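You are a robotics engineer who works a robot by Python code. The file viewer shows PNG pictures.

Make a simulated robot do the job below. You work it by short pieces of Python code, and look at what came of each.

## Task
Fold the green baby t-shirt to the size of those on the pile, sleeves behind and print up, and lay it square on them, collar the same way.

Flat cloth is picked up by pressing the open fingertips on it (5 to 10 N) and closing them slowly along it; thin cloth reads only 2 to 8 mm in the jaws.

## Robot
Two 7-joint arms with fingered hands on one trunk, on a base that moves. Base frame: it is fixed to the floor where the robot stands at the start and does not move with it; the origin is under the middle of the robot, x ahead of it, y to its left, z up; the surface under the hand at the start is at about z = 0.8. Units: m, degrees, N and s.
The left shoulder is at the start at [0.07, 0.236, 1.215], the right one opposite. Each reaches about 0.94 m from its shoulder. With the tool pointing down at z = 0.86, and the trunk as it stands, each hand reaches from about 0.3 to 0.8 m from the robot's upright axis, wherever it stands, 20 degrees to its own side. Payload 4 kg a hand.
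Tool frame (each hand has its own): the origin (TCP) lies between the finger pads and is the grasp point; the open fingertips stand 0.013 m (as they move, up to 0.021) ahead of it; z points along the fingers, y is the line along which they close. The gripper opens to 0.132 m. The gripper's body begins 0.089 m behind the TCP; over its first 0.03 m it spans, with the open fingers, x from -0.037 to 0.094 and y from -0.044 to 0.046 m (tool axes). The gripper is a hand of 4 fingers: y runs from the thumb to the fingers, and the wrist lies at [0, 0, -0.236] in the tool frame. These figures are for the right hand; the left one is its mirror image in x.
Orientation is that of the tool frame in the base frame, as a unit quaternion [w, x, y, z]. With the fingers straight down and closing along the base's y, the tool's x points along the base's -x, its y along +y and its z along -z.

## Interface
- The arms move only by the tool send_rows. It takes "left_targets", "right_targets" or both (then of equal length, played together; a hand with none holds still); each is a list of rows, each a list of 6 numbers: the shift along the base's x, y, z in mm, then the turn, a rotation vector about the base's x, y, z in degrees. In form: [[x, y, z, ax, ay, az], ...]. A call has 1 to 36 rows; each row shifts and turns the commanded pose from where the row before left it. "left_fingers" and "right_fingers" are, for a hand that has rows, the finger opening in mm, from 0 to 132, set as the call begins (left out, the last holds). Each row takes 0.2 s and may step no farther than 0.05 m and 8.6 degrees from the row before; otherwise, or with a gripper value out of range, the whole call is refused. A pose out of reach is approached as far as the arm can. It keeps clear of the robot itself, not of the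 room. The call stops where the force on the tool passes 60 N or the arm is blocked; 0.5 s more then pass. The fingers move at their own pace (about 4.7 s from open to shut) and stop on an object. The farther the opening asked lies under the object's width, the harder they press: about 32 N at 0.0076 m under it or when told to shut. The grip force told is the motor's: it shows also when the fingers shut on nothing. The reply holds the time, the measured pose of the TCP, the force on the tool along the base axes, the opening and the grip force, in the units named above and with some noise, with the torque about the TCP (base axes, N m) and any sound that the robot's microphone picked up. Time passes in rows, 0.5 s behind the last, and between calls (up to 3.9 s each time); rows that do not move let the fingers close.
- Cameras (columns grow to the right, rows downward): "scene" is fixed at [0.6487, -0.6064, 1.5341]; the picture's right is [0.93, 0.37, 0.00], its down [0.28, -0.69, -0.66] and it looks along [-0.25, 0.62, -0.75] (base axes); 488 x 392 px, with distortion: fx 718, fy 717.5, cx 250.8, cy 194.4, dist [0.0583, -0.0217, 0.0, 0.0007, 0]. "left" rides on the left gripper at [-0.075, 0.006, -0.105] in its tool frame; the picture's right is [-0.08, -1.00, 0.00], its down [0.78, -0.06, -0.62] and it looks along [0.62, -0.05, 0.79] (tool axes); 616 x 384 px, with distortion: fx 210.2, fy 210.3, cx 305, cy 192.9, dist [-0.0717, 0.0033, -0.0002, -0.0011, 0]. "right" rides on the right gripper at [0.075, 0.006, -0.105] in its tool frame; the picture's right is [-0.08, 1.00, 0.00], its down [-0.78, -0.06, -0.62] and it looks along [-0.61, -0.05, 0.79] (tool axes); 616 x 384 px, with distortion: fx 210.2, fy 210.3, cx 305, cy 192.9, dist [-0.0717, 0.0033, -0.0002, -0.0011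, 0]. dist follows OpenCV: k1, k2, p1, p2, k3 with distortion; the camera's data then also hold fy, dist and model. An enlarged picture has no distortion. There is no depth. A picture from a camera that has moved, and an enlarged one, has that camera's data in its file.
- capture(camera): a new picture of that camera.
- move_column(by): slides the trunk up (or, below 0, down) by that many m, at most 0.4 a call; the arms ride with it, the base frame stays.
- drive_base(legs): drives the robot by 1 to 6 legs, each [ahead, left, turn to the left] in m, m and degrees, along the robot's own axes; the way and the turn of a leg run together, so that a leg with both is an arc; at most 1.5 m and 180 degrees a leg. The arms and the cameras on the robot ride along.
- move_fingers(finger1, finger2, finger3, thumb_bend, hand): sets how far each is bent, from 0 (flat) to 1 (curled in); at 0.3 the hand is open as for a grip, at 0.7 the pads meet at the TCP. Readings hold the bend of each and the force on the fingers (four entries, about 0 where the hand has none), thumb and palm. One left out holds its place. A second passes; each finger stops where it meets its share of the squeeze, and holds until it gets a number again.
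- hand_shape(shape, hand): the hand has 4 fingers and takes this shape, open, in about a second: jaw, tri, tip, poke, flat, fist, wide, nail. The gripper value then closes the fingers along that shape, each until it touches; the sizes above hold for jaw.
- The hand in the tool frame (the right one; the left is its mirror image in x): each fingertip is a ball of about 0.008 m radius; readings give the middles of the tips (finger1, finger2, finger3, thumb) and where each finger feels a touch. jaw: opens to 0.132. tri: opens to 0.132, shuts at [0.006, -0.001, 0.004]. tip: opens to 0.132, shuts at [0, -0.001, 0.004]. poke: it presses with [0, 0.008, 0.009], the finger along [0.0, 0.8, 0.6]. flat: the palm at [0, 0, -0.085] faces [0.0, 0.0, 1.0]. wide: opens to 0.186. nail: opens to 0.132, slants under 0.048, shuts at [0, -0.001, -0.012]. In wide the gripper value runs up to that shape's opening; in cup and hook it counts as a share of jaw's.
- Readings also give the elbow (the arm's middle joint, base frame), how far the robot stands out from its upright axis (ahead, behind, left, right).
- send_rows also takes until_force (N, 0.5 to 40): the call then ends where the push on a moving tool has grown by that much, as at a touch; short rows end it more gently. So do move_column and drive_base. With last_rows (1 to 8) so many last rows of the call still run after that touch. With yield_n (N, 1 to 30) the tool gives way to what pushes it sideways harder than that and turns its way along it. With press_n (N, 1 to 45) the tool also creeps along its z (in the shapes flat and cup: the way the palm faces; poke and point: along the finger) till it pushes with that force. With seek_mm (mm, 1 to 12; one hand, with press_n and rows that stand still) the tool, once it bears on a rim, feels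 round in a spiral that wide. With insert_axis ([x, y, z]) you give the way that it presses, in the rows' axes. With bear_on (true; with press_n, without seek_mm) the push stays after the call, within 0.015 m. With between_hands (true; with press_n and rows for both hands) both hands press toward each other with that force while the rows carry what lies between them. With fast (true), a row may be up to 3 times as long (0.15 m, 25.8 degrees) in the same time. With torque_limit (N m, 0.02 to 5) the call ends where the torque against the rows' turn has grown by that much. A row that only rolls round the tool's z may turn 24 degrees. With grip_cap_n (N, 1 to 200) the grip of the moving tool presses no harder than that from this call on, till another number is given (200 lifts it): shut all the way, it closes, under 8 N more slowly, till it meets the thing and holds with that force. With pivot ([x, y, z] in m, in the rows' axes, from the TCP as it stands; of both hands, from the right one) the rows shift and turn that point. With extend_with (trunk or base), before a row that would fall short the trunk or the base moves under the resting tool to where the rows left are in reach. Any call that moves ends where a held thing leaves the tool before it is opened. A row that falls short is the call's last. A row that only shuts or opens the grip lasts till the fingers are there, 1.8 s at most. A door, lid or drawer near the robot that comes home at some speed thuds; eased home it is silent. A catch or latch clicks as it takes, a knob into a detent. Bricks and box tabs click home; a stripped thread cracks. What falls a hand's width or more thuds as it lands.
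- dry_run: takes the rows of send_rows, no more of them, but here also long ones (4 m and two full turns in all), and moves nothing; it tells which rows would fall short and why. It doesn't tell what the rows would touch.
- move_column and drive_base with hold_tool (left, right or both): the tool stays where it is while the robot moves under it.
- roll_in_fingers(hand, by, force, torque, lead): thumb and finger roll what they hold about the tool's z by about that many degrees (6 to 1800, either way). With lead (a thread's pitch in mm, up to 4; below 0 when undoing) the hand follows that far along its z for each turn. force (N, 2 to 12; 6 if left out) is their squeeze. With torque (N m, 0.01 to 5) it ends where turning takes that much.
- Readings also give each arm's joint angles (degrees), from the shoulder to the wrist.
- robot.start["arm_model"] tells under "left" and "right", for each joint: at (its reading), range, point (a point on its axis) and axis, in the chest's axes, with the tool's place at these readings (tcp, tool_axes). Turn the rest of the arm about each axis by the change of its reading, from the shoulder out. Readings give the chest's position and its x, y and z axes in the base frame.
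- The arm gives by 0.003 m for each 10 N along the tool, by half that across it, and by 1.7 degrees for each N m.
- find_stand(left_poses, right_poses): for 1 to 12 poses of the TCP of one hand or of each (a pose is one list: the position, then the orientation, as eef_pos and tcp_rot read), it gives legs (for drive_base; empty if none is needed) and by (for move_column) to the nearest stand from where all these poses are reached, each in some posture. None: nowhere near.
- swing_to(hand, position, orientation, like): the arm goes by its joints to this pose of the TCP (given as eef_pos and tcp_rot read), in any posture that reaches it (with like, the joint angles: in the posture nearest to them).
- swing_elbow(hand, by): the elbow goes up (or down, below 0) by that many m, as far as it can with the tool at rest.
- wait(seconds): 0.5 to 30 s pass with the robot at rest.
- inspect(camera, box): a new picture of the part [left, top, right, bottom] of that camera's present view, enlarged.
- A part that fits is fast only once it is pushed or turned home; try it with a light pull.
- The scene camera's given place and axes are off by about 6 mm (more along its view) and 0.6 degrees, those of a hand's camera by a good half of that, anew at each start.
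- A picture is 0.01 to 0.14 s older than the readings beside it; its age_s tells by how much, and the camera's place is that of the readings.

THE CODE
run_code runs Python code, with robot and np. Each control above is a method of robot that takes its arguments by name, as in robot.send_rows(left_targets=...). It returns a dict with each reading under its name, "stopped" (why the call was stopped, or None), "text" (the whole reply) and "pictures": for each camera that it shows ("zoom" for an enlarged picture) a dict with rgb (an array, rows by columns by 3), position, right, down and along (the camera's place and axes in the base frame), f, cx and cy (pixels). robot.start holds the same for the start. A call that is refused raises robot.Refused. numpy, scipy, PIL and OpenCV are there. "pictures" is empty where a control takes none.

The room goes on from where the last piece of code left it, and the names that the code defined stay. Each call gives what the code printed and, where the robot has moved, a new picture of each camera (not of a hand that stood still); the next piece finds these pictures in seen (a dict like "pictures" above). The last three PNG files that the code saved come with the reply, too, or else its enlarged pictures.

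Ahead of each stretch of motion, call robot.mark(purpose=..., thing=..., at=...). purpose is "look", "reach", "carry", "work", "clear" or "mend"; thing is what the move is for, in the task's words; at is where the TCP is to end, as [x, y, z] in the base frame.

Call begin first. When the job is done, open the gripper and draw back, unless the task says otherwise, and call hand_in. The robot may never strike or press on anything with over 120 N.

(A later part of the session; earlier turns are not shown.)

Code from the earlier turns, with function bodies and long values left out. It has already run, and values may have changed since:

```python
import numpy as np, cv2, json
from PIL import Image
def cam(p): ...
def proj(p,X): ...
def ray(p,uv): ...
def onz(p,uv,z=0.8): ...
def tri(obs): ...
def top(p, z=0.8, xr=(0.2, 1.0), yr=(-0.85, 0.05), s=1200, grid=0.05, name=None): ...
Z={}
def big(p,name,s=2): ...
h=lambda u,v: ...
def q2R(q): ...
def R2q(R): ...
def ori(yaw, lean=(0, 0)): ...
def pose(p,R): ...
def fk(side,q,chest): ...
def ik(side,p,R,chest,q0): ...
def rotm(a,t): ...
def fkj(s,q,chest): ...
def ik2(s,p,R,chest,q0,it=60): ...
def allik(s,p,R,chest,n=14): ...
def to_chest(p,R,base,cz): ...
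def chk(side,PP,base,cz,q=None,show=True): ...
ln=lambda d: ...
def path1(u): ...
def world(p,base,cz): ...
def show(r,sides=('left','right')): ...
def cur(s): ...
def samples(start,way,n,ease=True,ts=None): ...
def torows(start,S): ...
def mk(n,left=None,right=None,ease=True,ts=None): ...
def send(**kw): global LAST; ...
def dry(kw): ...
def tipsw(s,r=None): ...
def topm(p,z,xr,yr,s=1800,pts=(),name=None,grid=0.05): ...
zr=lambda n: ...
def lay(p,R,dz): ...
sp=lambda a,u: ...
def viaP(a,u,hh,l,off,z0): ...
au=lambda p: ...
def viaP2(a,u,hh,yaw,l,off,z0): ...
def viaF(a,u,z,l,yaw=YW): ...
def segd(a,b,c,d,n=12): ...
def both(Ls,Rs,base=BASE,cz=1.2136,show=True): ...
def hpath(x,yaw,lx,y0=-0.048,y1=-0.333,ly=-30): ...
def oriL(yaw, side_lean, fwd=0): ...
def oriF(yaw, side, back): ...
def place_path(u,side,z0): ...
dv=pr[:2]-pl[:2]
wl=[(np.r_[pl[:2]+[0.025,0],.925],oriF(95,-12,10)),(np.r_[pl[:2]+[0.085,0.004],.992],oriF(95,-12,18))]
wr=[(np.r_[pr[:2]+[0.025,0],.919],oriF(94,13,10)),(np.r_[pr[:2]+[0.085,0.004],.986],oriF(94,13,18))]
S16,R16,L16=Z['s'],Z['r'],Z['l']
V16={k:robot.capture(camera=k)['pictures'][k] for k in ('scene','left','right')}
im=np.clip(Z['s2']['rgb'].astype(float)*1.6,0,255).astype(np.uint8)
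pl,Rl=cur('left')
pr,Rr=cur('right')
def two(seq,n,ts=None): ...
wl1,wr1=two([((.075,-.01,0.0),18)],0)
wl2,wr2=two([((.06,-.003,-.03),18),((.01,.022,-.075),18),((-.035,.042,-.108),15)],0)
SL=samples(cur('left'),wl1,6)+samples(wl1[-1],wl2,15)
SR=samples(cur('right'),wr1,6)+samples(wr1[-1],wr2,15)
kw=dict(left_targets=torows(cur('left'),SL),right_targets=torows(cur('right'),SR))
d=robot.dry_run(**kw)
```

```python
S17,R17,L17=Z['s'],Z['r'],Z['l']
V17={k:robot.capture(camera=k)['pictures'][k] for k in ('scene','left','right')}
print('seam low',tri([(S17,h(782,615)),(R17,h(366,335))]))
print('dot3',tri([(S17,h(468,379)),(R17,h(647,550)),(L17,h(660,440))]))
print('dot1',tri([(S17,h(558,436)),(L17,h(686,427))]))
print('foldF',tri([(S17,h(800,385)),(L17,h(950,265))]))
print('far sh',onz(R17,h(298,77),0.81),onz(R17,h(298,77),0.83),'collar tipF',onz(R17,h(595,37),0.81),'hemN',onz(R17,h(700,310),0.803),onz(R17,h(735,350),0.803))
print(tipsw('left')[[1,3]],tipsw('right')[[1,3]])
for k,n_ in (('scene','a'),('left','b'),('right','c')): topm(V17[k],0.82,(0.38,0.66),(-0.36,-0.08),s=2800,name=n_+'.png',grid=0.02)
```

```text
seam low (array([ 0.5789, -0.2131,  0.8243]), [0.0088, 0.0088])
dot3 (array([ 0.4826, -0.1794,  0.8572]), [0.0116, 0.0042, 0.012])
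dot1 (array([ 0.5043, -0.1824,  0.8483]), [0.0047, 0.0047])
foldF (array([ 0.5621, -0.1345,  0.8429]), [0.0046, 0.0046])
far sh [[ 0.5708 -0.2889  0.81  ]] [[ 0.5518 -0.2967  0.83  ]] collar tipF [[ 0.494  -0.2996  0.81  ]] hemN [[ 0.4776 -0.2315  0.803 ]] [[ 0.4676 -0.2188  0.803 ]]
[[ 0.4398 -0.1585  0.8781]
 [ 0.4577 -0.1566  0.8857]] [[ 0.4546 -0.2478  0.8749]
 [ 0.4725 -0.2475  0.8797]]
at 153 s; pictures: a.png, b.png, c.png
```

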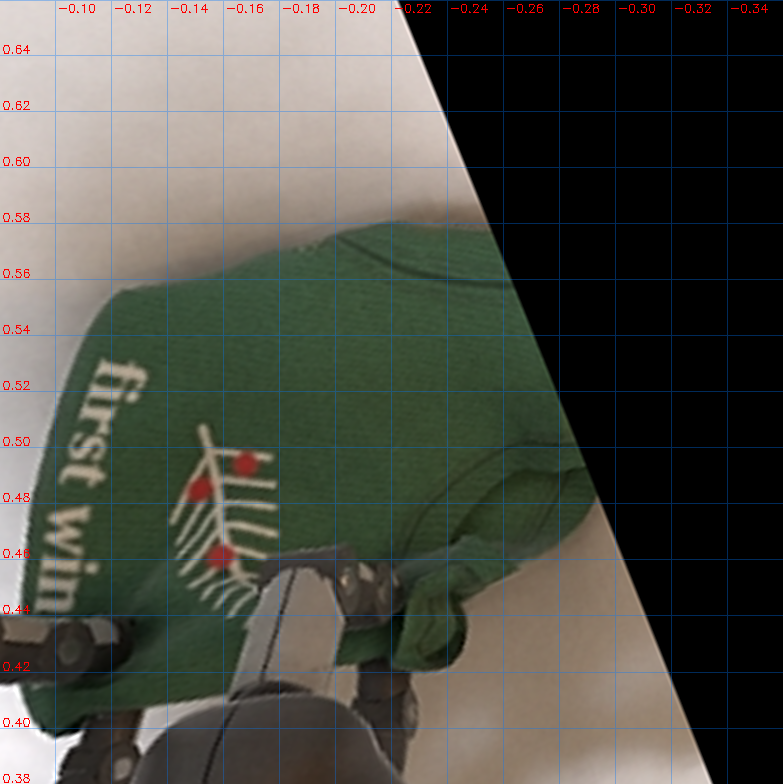

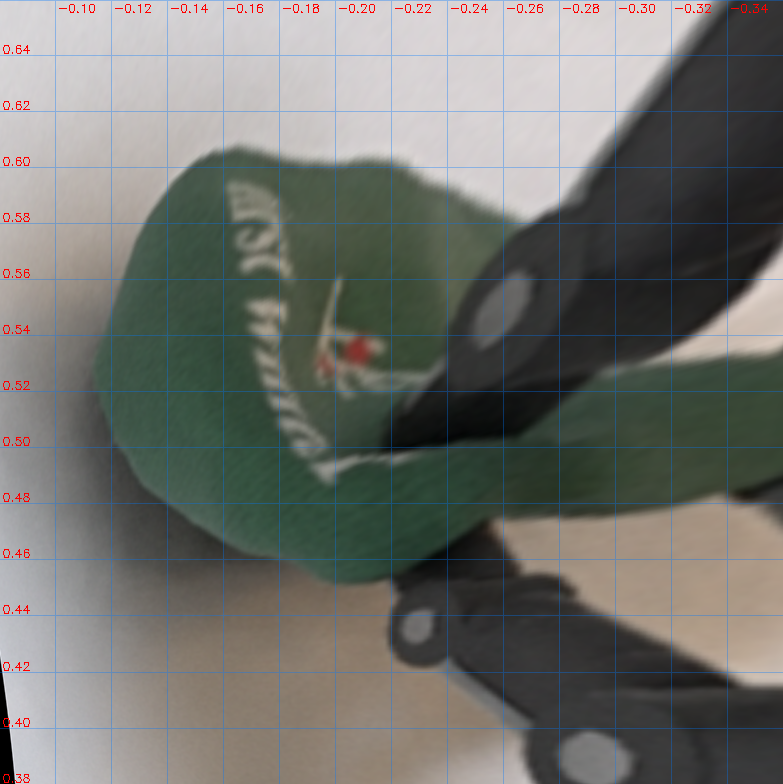

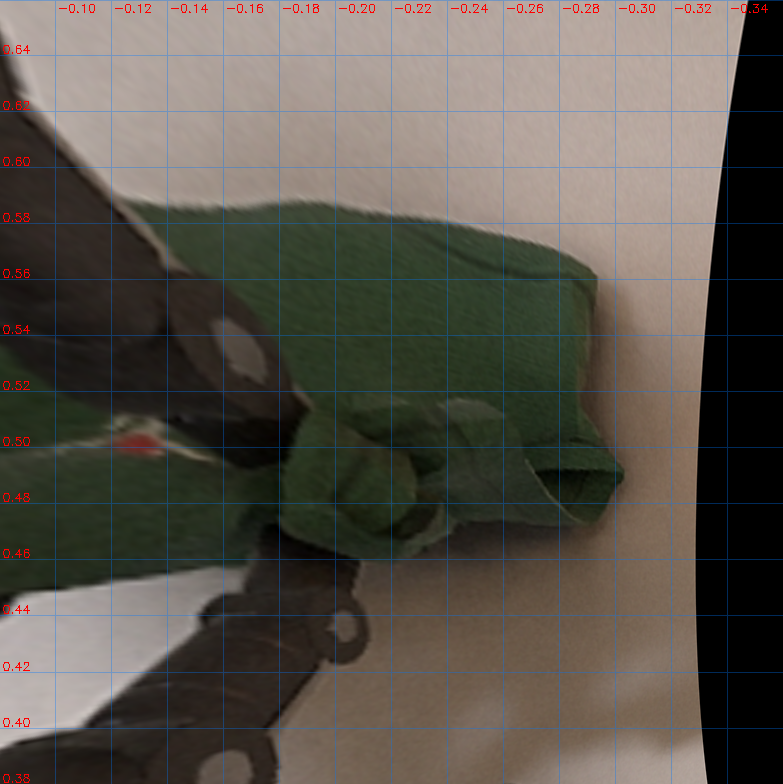

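```python
robot.mark(purpose='mend',thing='green baby t-shirt (set it down, take the far shoulder to open it again)',at=[.55,-.27,.88])
r=send(**mk(6,left=[(np.array([.428,-.155,.84]),oriF(92,-12,8))],right=[(np.array([.418,-.243,.846]),oriF(88,13,12))]))
r=send(left_targets=zr(5),left_fingers=34)
pl,Rl=cur('left');n=18
SL=samples(cur('left'),[(pl+[-.012,0.004,0.008],oriF(92,-12,4)),(pl+[-.008,0.01,0.06],oriF(85,-12,0)),(np.array([.52,-.16,.915]),oriL(45,-10)),(np.array([.552,-.255,.885]),oriL(0,-5))],n,ts=[0,.12,.32,.66,1])
both(SL[2::3],[cur('right')]*6)
kw=dict(left_targets=torows(cur('left'),SL));d=robot.dry_run(**kw);print(d['text'][:100])
if d['text'].startswith('every row'):
    r=send(**kw);show(r)
    V18={k:robot.capture(camera=k)['pictures'][k] for k in ('scene','left','right')}
    T=tipsw('left')[[1,3]]
    for k,n_ in (('scene','a'),('left','b'),('right','c')): topm(V18[k],0.812,(0.36,0.64),(-0.36,-0.08),s=2800,pts=T,name=n_+'.png',grid=0.02)
```

```text
L [  99.   42. -113.  128.  -60.  -10.    1.] 0.0 16  R [  98.   16. -112.  118.  -57.  -15.    3.] 0.0 26 dist [0.224 0.19  0.137]
  L [ 104.   44. -110.  127.  -64.    3.   -5.] 0.0 17  R [  98.   16. -112.  118.  -57.  -15.    3.] 0.0 26 dist [0.242 0.212 0.154]
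  L [ 108.   38. -114.  113.  -64.   15.  -34.] 0.0 20  R [  98.   16. -112.  118.  -57.  -15.    3.] 0.0 26 dist [0.247 0.229 0.171]
  L [ 110.   26. -119.   96.  -64.   25.  -64.] 0.0 20  R [  98.   16. -112.  118.  -57.  -15.    3.] 0.0 26 dist [0.247 0.246 0.196]
  L [ 110.   14. -123.   86.  -62.   28.  -86.] 0.0 22  R [  98.   16. -112.  118.  -57.  -15.    3.] 0.0 26 dist [0.212 0.212 0.184]
  L [ 109.    5. -126.   79.  -60.   30.  -98.] 0.0 21  R [  98.   16. -112.  118.  -57.  -15.    3.] 0.0 26 dist [0.181 0.182 0.172]
every row is in reach
left fingertips at the last pose, as now bent (base frame): [[0.576, -0.154, 0
t 161.8 stopped None
left [ 0.5525 -0.2561  0.885 ] z [-0.088  0.002 -0.996] y [0.    1.    0.002] F [-0.2, 0.2, 0.5] open 0.0346 grip 0.0
    q [108.5, 4.6, -124.7, 78.8, -61.4, 29.0, -98.5] tips [[-0.0227, 0.1017, -0.0122], [-0.0001, 0.0251, 0.0051], [0.024, 0.1026, -0.0118], [0.0007, -0.0266, 0.0039]] ff [0.1, 0.1, 0.1, 0.0, 0.0, 0.0]
right [ 0.4184 -0.244   0.8468] z [ 0.218  0.215 -0.952] y [-0.976  0.059 -0.21 ] F [-0.1, 0.6, 0.6] open 0.0048 grip 22.0
    q [98.3, 16.7, -112.0, 119.1, -57.0, -15.9, 3.6] tips [[0.0226, 0.0785, 0.0042], [-0.0005, 0.0007, 0.0033], [-0.0227, 0.0776, 0.0044], [-0.0001, -0.0179, 0.0032]] ff [0.0, 0.0, 0.1, 0.0, 0.0, 0.1]
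base [-0.0148, -0.2192, -7.2] chest [-0.0086, -0.2192, 1.2137]
at 163 s; pictures: scene, right, left, a.png, b.png, c.png
```

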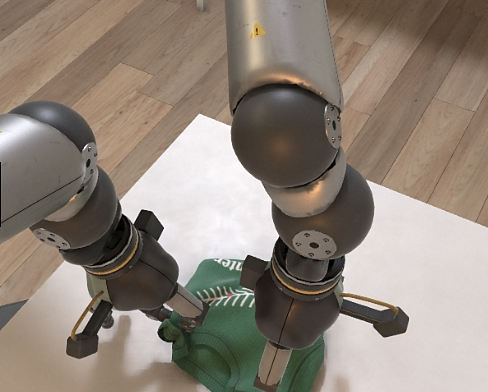

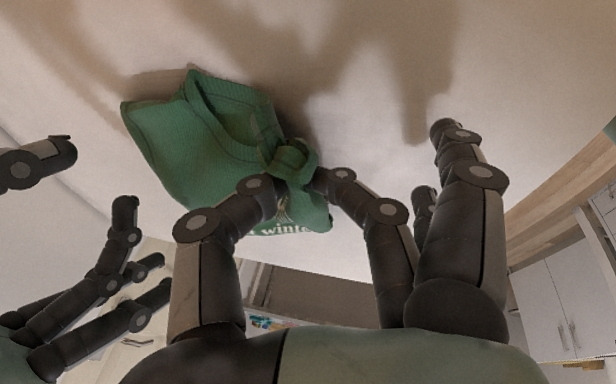

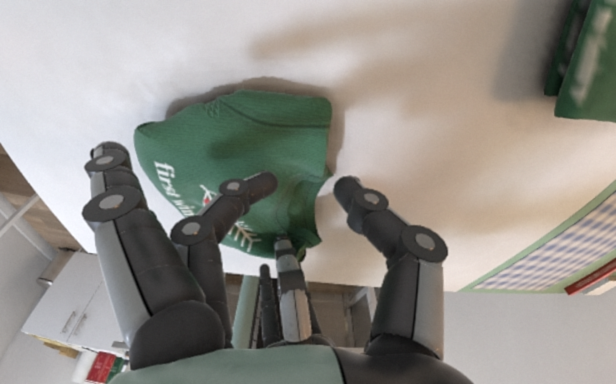

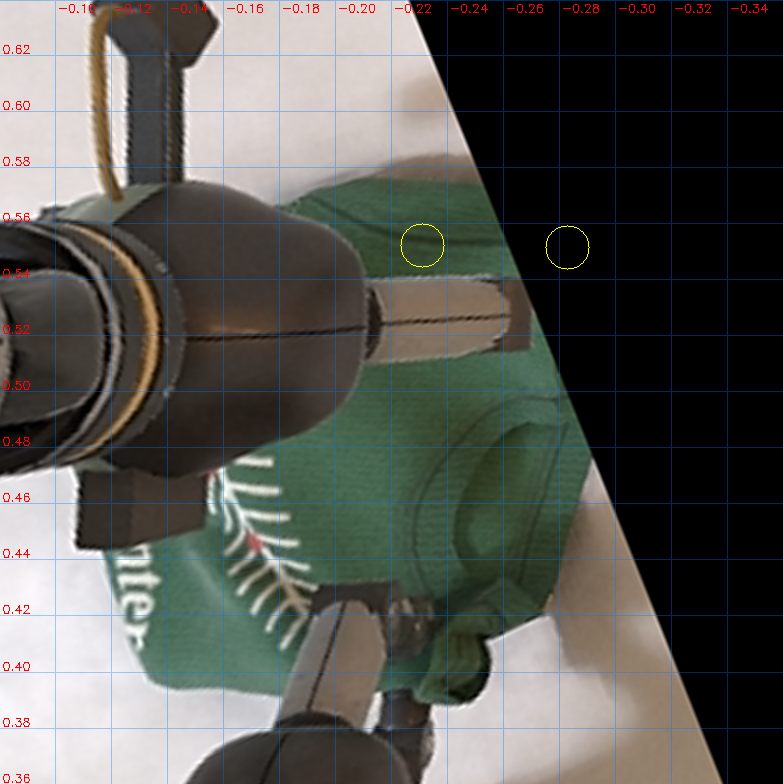

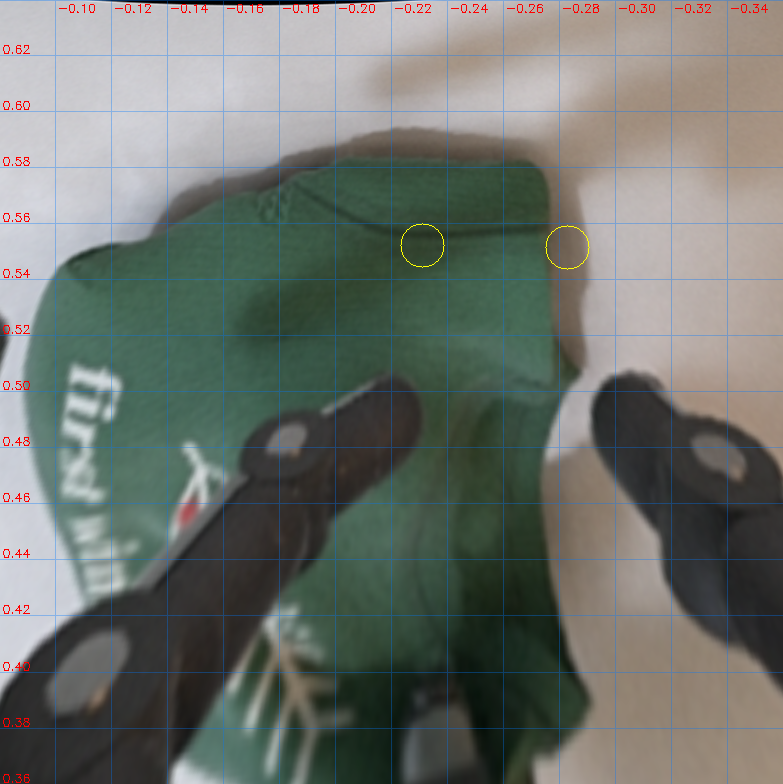

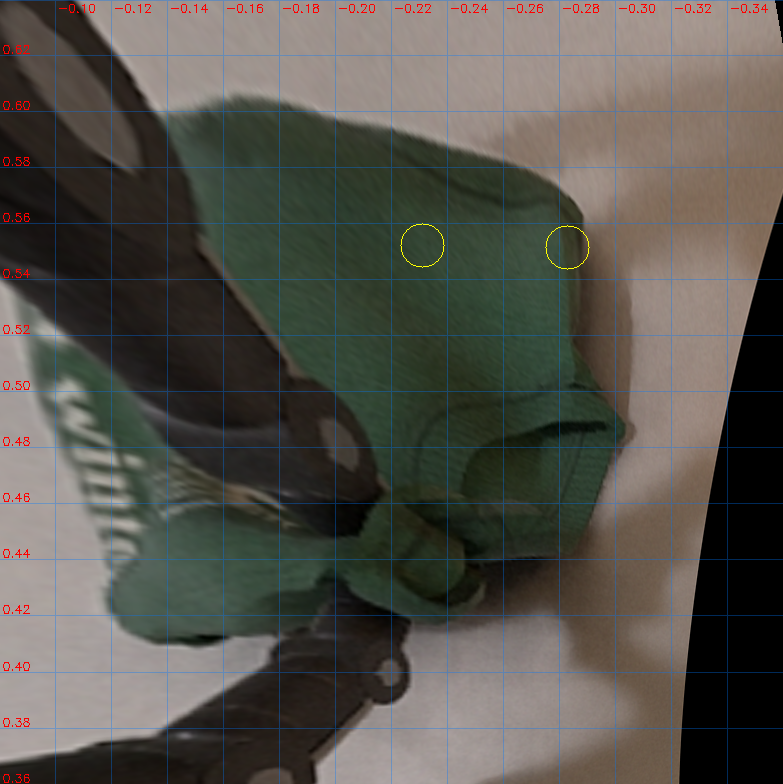

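```python
gl=np.array([.546,-.268,.822]);Rg=oriL(0,-5,5)
robot.mark(purpose='mend',thing='green baby t-shirt (far shoulder)',at=[.546,-.268,.816])
r=send(**mk(6,left=[(gl+[0,-.003,.025],Rg),(gl,Rg)]),left_fingers=26)
r=send(left_targets=zr(6),press_n=4,insert_axis=[0,0,-1]);show(r,('left',))
r=send(left_targets=zr(7),left_fingers=0,press_n=4,insert_axis=[0,0,-1],grip_cap_n=18);show(r,('left',))
pl,Rl=cur('left');pr,Rr=cur('right')
r=send(**mk(6,left=[(pl+[0,.008,.075],oriL(0,-5,0))],right=[(pr+[0,.004,.04],oriF(85,13,12))]));show(r)
Z['l']=robot.inspect(camera='left',box=[110,50,440,290])['pictures']['zoom'];Z['r']=robot.inspect(camera='right',box=[60,50,420,290])['pictures']['zoom'];big(Z['l'],'a.png');big(Z['r'],'b.png')
```

```text
t 167.0 stopped None
left [ 0.5454 -0.2687  0.8166] z [-0.09   0.086 -0.992] y [-0.     0.996  0.086] F [-0.6, 0.0, 4.5] open 0.0262 grip 0.1
    q [101.1, -3.4, -129.1, 70.5, -61.1, 27.3, -98.1] tips [[-0.0226, 0.1022, -0.0123], [0.0, 0.0215, 0.0053], [0.0232, 0.1015, -0.0102], [0.0002, -0.0219, 0.0036]] ff [0.0, 0.0, 0.0, 0.0, 3.6, 0.0]
base [-0.0148, -0.2192, -7.2] chest [-0.0089, -0.2194, 1.2137]
t 170.7 stopped None
left [ 0.5455 -0.2684  0.8169] z [-0.09   0.09  -0.992] y [0.002 0.996 0.09 ] F [0.0, 0.5, 5.1] open 0.0 grip 17.9
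    q [101.1, -3.6, -129.2, 70.3, -61.2, 27.5, -98.1] tips [[-0.0237, 0.0793, 0.0036], [0.0, 0.0077, 0.0059], [0.0227, 0.0791, 0.0031], [-0.0003, -0.0091, 0.0042]] ff [0.0, 0.0, 0.0, 0.0, 0.8, 0.0]
base [-0.0148, -0.2192, -7.2] chest [-0.009, -0.2194, 1.2137]
t 172.7 stopped None
left [ 0.5455 -0.26    0.8903] z [-0.086  0.    -0.996] y [ 0.004  1.    -0.   ] F [-0.5, 0.2, 0.1] open 0.0 grip 17.7
    q [108.9, 5.0, -123.5, 80.5, -62.0, 28.3, -97.5] tips [[-0.0237, 0.0783, 0.0028], [0.0, 0.0077, 0.0059], [0.0228, 0.0779, 0.0035], [-0.0003, -0.0091, 0.0042]] ff [0.0, 0.1, 0.1, 0.0, 0.1, 0.0]
right [ 0.4182 -0.2398  0.8866] z [ 0.223  0.207 -0.953] y [-0.973  0.107 -0.204] F [-0.1, 0.4, 0.3] open 0.0048 grip 21.8
    q [102.2, 16.5, -107.9, 121.1, -61.1, -11.7, 10.2] tips [[0.0226, 0.0785, 0.0042], [-0.0005, 0.0007, 0.0033], [-0.0227, 0.0776, 0.0044], [-0.0001, -0.0179, 0.0032]] ff [0.0, 0.0, 0.1, 0.0, 0.1, 0.0]
base [-0.0148, -0.2192, -7.2] chest [-0.0084, -0.2192, 1.2137]
at 174 s; pictures: scene, right, left, a.png, b.png
```

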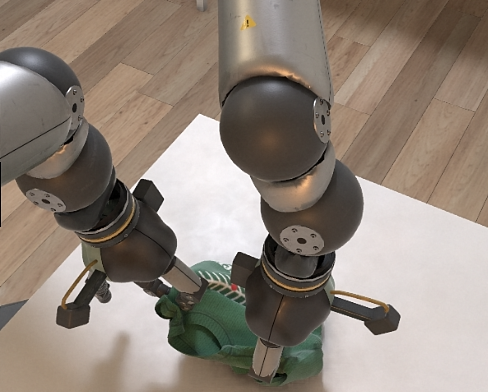

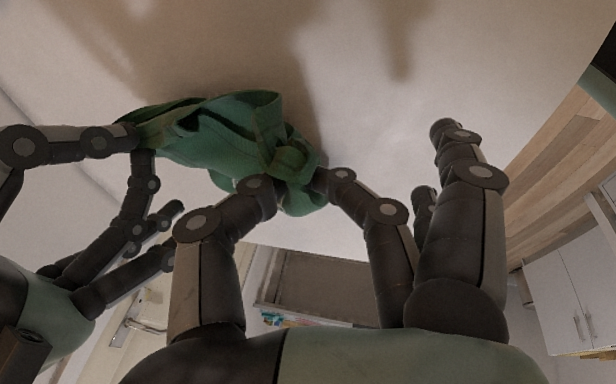

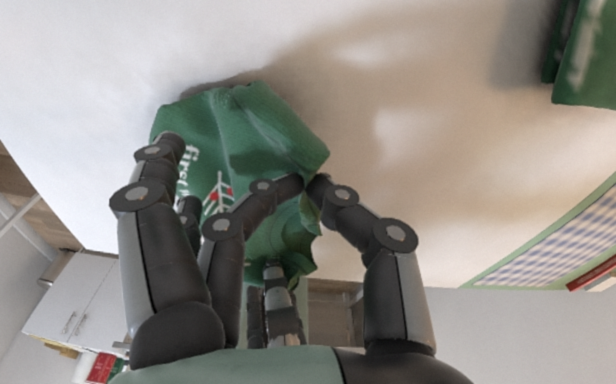

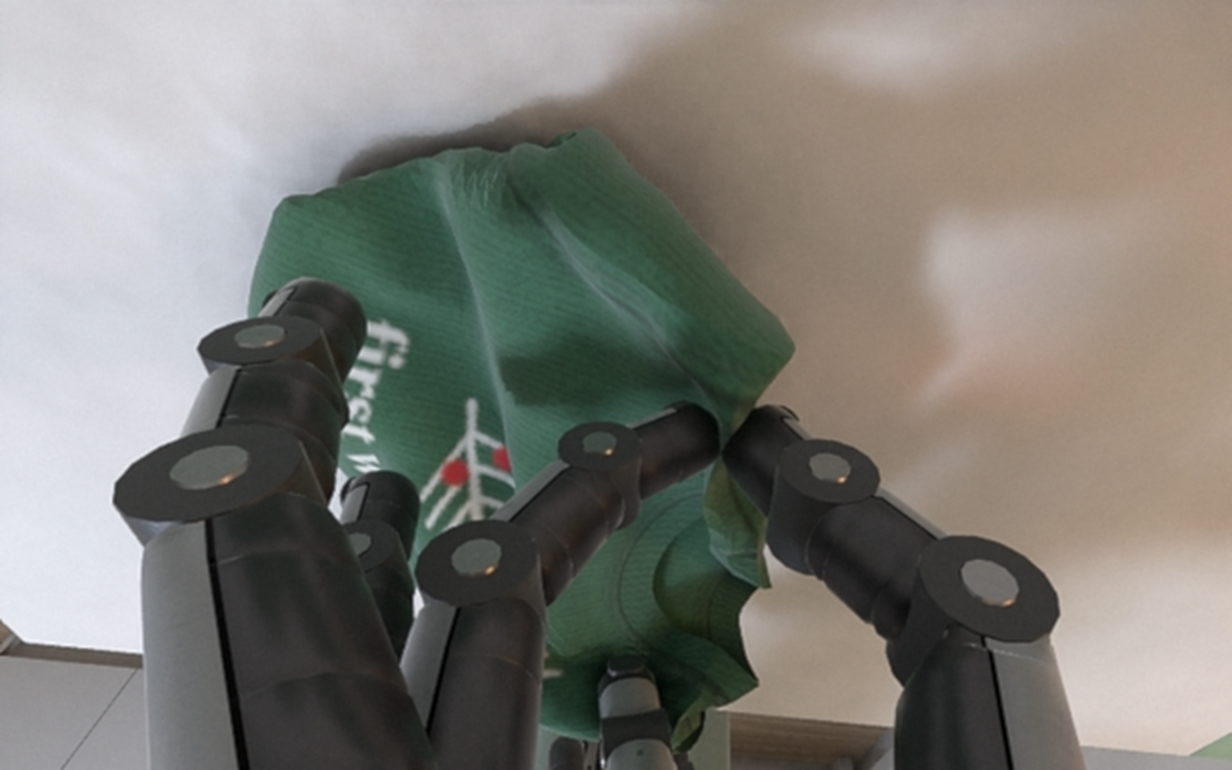

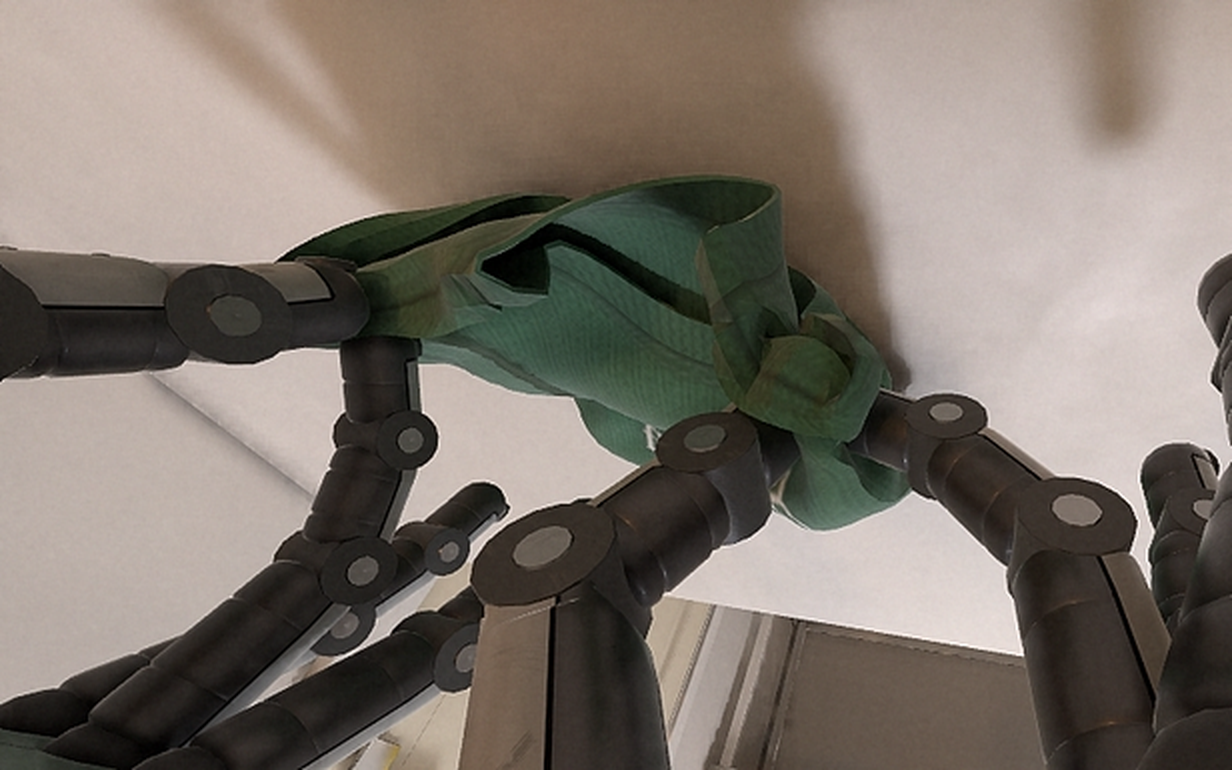

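```python
wl=[(np.array([.548,-.215,.98]),oriL(0,0,-4)),(np.array([.55,-.21,1.08]),oriL(0,6,-10)),(np.array([.55,-.25,1.145]),oriL(0,8,-14)),(np.array([.55,-.34,1.15]),oriL(0,10,-20))]
wr=[(np.array([.415,-.215,.97]),oriF(80,13,18)),(np.array([.413,-.21,1.065]),oriF(75,12,24)),(np.array([.412,-.25,1.128]),oriF(70,10,28)),(np.array([.412,-.34,1.132]),oriF(70,8,28))]
SL=samples(cur('left'),wl,20,ts=[0,.28,.55,.76,1]);SR=samples(cur('right'),wr,20,ts=[0,.28,.55,.76,1])
wl2=[(np.array([.55,-.30,1.11]),oriL(0,8,-16)),(np.array([.552,-.17,.97]),oriL(0,0,-16)),(np.array([.555,-.035,.845]),oriL(0,-4,-16))]
wr2=[(np.array([.412,-.305,1.096]),oriF(72,8,26)),(np.array([.415,-.18,.96]),oriF(76,12,20)),(np.array([.418,-.05,.846]),oriF(80,14,12))]
both(SL[3::4]+wl2,SR[3::4]+wr2)
kw=dict(left_targets=torows(cur('left'),SL),right_targets=torows(cur('right'),SR))
d=robot.dry_run(left_targets=torows(cur('left'),SL+wl2),right_targets=torows(cur('right'),SR+wr2));print(d['text'][:600])
```

```text
L [ 114.   13. -122.   89.  -63.   27.  -98.] 0.0 21  R [ 108.   12. -105.  122.  -64.  -10.   20.] 0.0 20 dist [0.193 0.194 0.167]
  L [ 123.   21. -118.   96.  -64.   27.  -97.] 0.0 20  R [ 123.    8. -104.  125.  -64.   -2.   33.] 0.0 19 dist [0.21  0.21  0.174]
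  L [ 132.   24. -116.   98.  -64.   32.  -96.] 0.0 20  R [ 139.    7. -101.  125.  -64.   10.   41.] 0.0 19 dist [0.208 0.208 0.178]
  L [ 132.   20. -111.   94.  -62.   33.  -92.] 0.0 22  R [ 148.   14. -104.  129.  -64.   16.   40.] 0.0 15 dist [0.206 0.206 0.179]
  L [ 130.   14. -108.   89.  -59.   30.  -87.] 0.0 25  R [ 150.   23. -109.  134.  -64.   16.   34.] 0.0 10 dist [0.207 0.207 0.176]
  L [ 128.   17. -111.   93.  -60.   29.  -90.] 0.0 24  R [ 143.   18. -107.  133.  -64.   12.   36.] 0.0 11 dist [0.207 0.207 0.176]
  L [ 118.   34. -121.  101.  -55.   24. -102.] 0.0 26  R [ 125.   -3. -112.  120.  -55.   -4.   39.] 0.0 20 dist [0.244 0.237 0.185]
  L [ 106.   47. -127.   95.  -53.   21. -124.] 0.0 20  R [  91.  -15. -104.   90.  -66.  -14.   17.] 0.0 8 dist [0.239 0.235 0.183]
every row is in reach
left fingertips at the last pose, as now bent (base frame): [[0.577, 0.039, 0.819], [0.554, -0.029, 0.837], [0.531, 0.039, 0.821], [0.555, -0.045, 0.844]]
right fingertips at the last pose, as now bent (base frame): [[0.341, -0.055, 0.82], [0.418, -0.048, 0.841], [0.347, -0.011, 0.831], [0.436, -0.052, 0.846]]
at 175 s; pictures: scene
```

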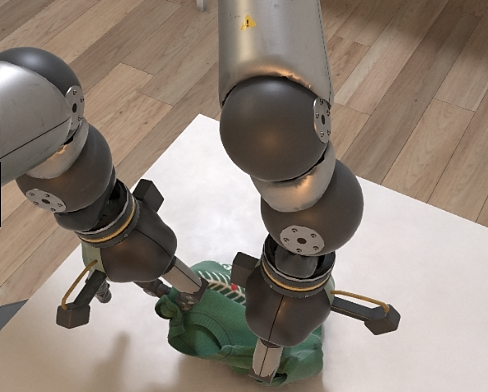

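```python
robot.mark(purpose='mend',thing='green baby t-shirt (hang it out by the shoulders)',at=[.55,-.34,1.15])
r=send(**kw);show(r)
Z['l']=robot.inspect(camera='left',box=[180,30,440,290])['pictures']['zoom'];Z['r']=robot.inspect(camera='right',box=[100,30,420,290])['pictures']['zoom'];big(Z['l'],'a.png');big(Z['r'],'b.png')
```

```text
t 179.9 stopped None
left [ 0.5501 -0.3395  1.1503] z [ 0.173 -0.349 -0.921] y [ 0.027  0.937 -0.349] F [-0.8, 0.3, -0.3] open 0.0 grip 17.7
    q [129.1, 14.9, -106.1, 90.3, -60.1, 28.7, -87.3] tips [[-0.0237, 0.0783, 0.0028], [0.0, 0.0077, 0.0059], [0.0228, 0.0779, 0.0035], [-0.0003, -0.0091, 0.0042]] ff [0.0, 0.1, 0.0, 0.1, 0.0, 0.0]
right [ 0.4119 -0.3393  1.1313] z [ 0.483 -0.035 -0.875] y [-0.82   0.332 -0.466] F [0.1, 0.1, 0.2] open 0.005 grip 21.5
    q [145.6, 24.4, -103.2, 134.6, -70.3, 15.2, 33.5] tips [[0.0226, 0.0785, 0.0042], [-0.0005, 0.0007, 0.0033], [-0.0227, 0.0776, 0.0044], [-0.0003, -0.0183, 0.0029]] ff [0.0, 0.0, 0.1, 0.0, 0.0, 0.0]
base [-0.0148, -0.2192, -7.2] chest [-0.0096, -0.2191, 1.2145]
at 181 s; pictures: scene, right, left, a.png, b.png
```

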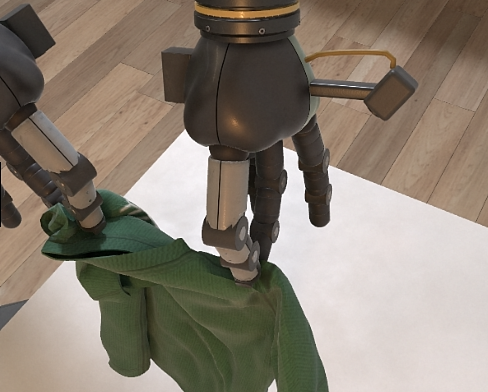

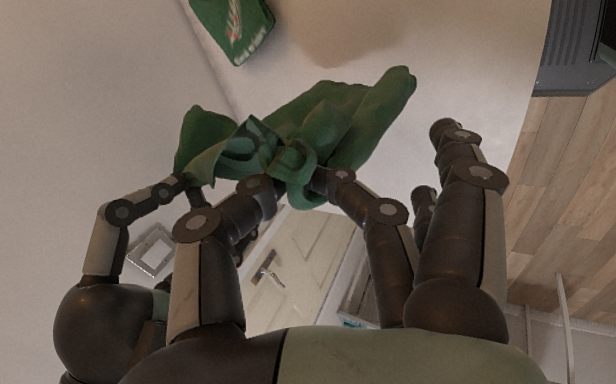

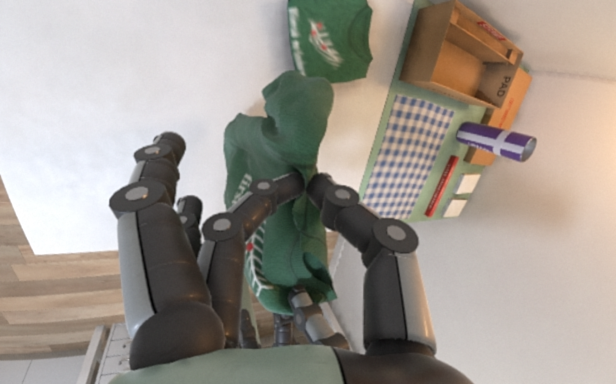

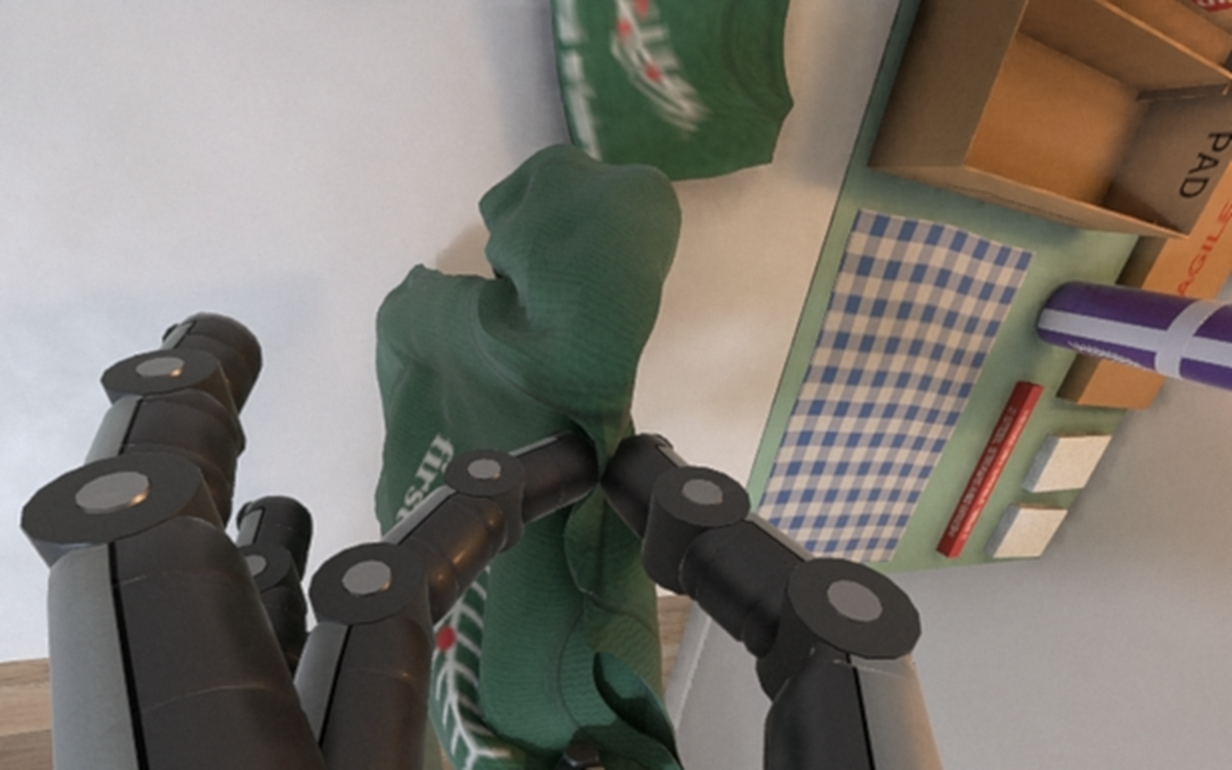

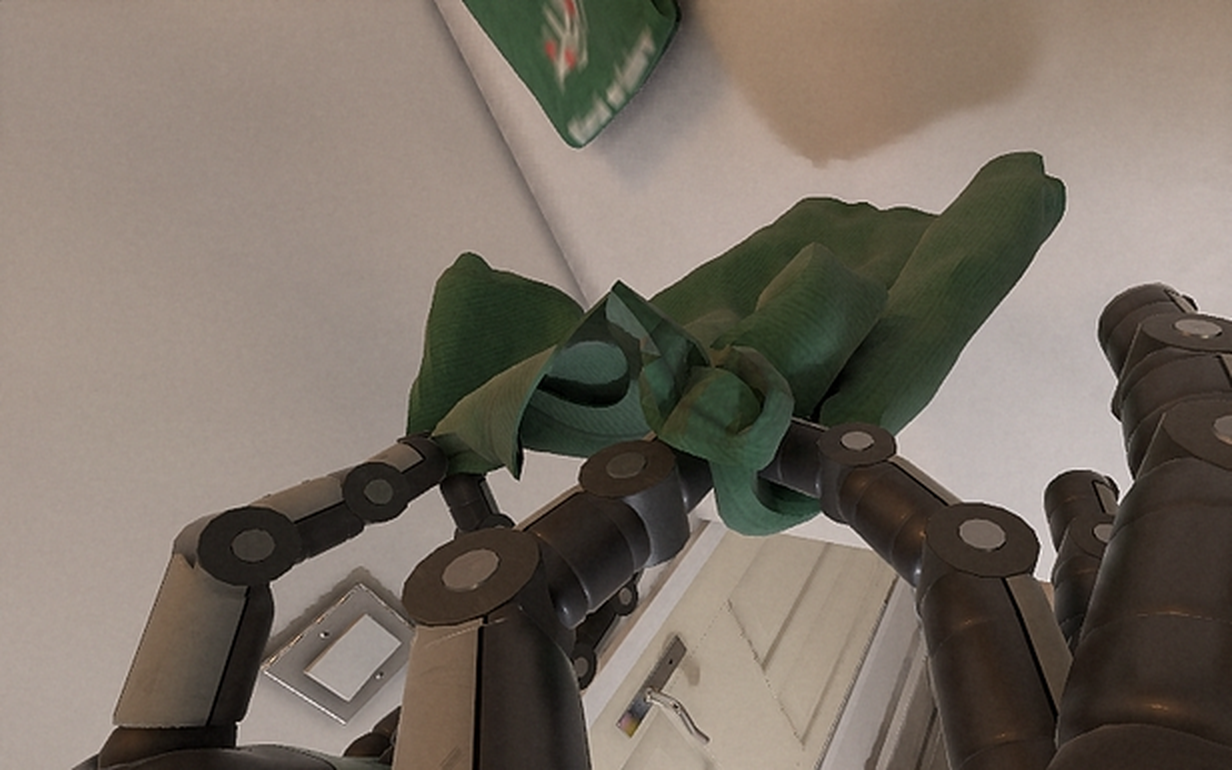

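```python
Z['pileL4']=robot.inspect(camera='left',box=[270,0,390,95])['pictures']['zoom'];Z['pileR4']=robot.inspect(camera='right',box=[180,0,290,78])['pictures']['zoom']
kw=mk(26,left=wl2,right=wr2);d=robot.dry_run(**kw);print(d['text'][:100])
if d['text'].startswith('every row'):
    robot.mark(purpose='mend',thing='green baby t-shirt (lay it print down again)',at=[float(x) for x in wl2[-1][0]])
    r=send(**kw);show(r)
    V19={k:robot.capture(camera=k)['pictures'][k] for k in ('scene','left','right')}
    for k,n_ in (('scene','a'),('left','b'),('right','c')): topm(V19[k],0.808,(0.3,0.7),(-0.42,0.03),s=2000,name=n_+'.png')
```

```text
every row is in reach
left fingertips at the last pose, as now bent (base frame): [[0.577, 0.039, 0.
t 187.3 stopped None
left [ 0.5555 -0.0347  0.8446] z [-0.065 -0.269 -0.961] y [-0.009  0.963 -0.269] F [-0.4, 0.1, 0.4] open 0.0 grip 17.8
    q [105.3, 47.5, -124.8, 96.0, -54.6, 19.7, -123.2] tips [[-0.0237, 0.0783, 0.0028], [0.0, 0.0077, 0.0059], [0.0228, 0.0779, 0.0035], [-0.0003, -0.0091, 0.0042]] ff [0.0, 0.0, 0.0, 0.0, 0.0, 0.0]
right [ 0.4182 -0.049   0.8461] z [ 0.249  0.201 -0.948] y [-0.958  0.194 -0.21 ] F [0.0, 0.3, 0.3] open 0.0048 grip 22.0
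    q [100.8, -17.2, -111.1, 93.7, -57.2, -8.4, 23.8] tips [[0.0226, 0.0785, 0.0042], [-0.0005, 0.0007, 0.0033], [-0.0227, 0.0776, 0.0044], [-0.0006, -0.0181, 0.0029]] ff [0.0, 0.0, 0.0, 0.1, 0.0, 0.1]
base [-0.0148, -0.2192, -7.2] chest [-0.0087, -0.2165, 1.2108]
at 187 s; pictures: scene, right, left, a.png, b.png, c.png
```

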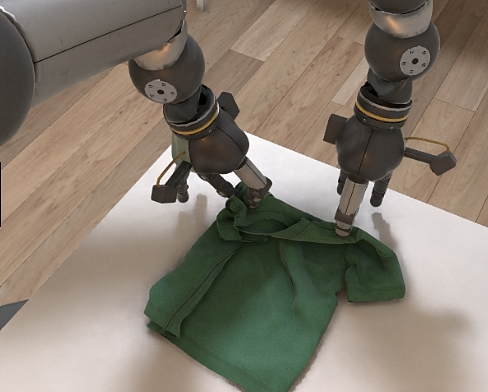

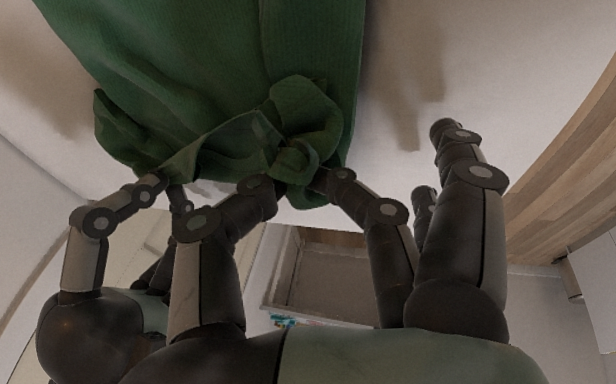

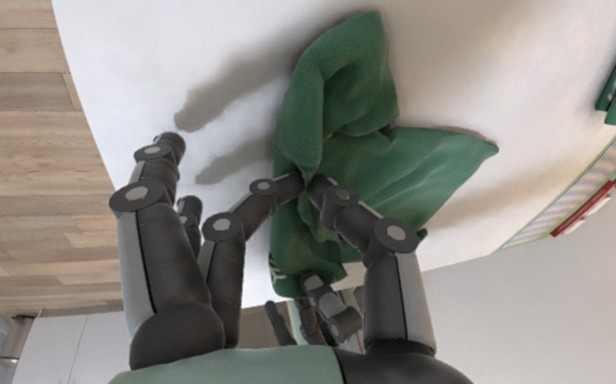

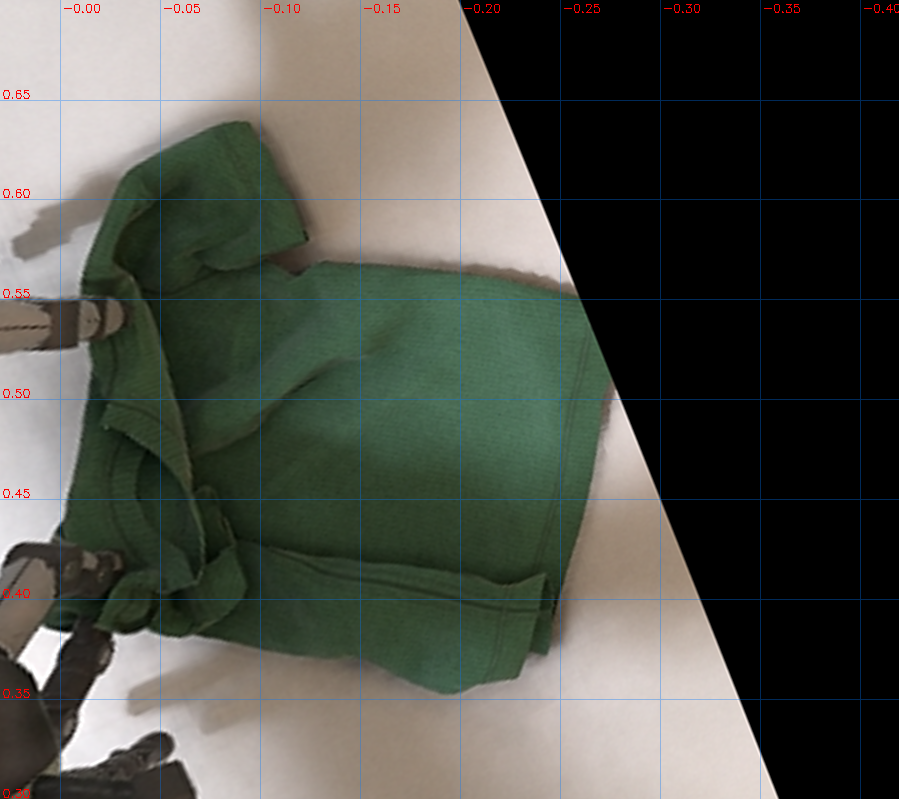

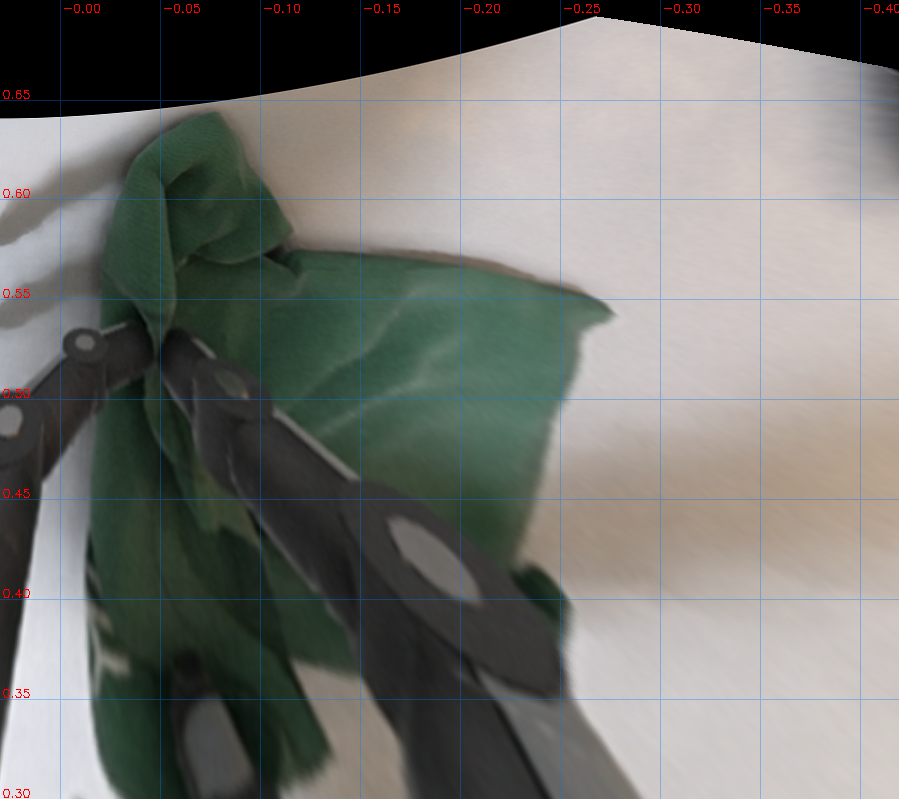

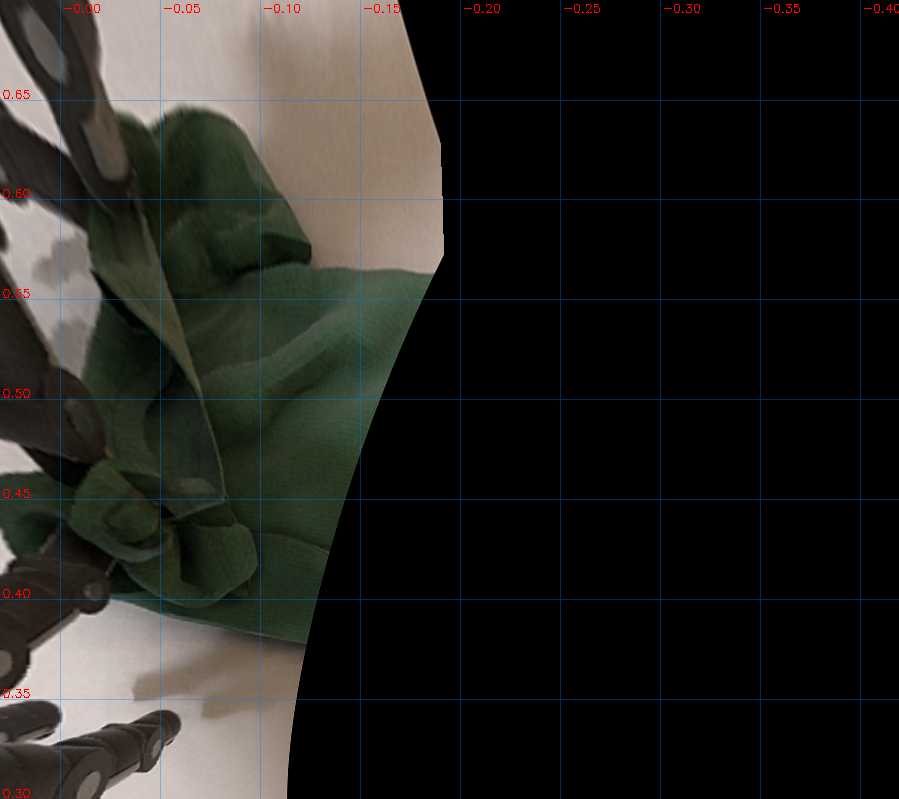

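```python
wl=[(np.array([.562,.025,.848]),oriL(0,-4,-14))];wr=[(np.array([.424,.018,.85]),oriF(78,26,8))]
both(wl,wr)
kw=mk(7,left=wl,right=wr);d=robot.dry_run(**kw);print(d['text'])
if d['text'].startswith('every row'):
    robot.mark(purpose='mend',thing='green baby t-shirt (draw the collar end out)',at=[float(x) for x in wl[-1][0]])
    r=send(**kw);show(r)
    Z['s']=robot.inspect(camera='scene',box=[140,130,440,392])['pictures']['zoom'];big(Z['s'],'a.png')
```

```text
L [ 106.   51. -127.   91.  -58.   22. -132.] 0.0 20  R [ 83. -14. -99.  85. -58. -19.   9.] 0.0 9 dist [0.259 0.243 0.185]
every row is in reach
left fingertips at the last pose, as now bent (base frame): [[0.583, 0.099, 0.825], [0.561, 0.031, 0.841], [0.538, 0.099, 0.827], [0.561, 0.015, 0.847]]
right fingertips at the last pose, as now bent (base frame): [[0.346, 0.017, 0.826], [0.424, 0.019, 0.847], [0.353, 0.058, 0.846], [0.442, 0.014, 0.85]]
t 190.0 stopped None
left [0.5618 0.024  0.8484] z [-0.071 -0.248 -0.966] y [-0.009  0.969 -0.248] F [-0.6, 0.5, 0.2] open 0.0 grip 18.3
    q [104.7, 52.2, -123.4, 92.2, -60.0, 20.7, -132.1] tips [[-0.0237, 0.0783, 0.0028], [0.0, 0.0077, 0.0059], [0.0228, 0.0779, 0.0035], [-0.0003, -0.0091, 0.0042]] ff [0.0, 0.1, 0.0, 0.0, 0.1, 0.1]
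right [0.4232 0.0171 0.8499] z [ 0.221  0.398 -0.89 ] y [-0.962  0.24  -0.132] F [0.0, 0.7, 0.2] open 0.0046 grip 21.5
    q [95.2, -16.8, -109.7, 89.0, -47.3, -11.5, 20.0] tips [[0.0226, 0.0785, 0.0042], [-0.0005, 0.0007, 0.0033], [-0.0227, 0.0776, 0.0044], [-0.0006, -0.0181, 0.0029]] ff [0.1, 0.0, 0.0, 0.1, 0.0, 0.1]
base [-0.0148, -0.2192, -7.2] chest [-0.0087, -0.2163, 1.2135]
at 190 s; pictures: scene, right, left, a.png
```

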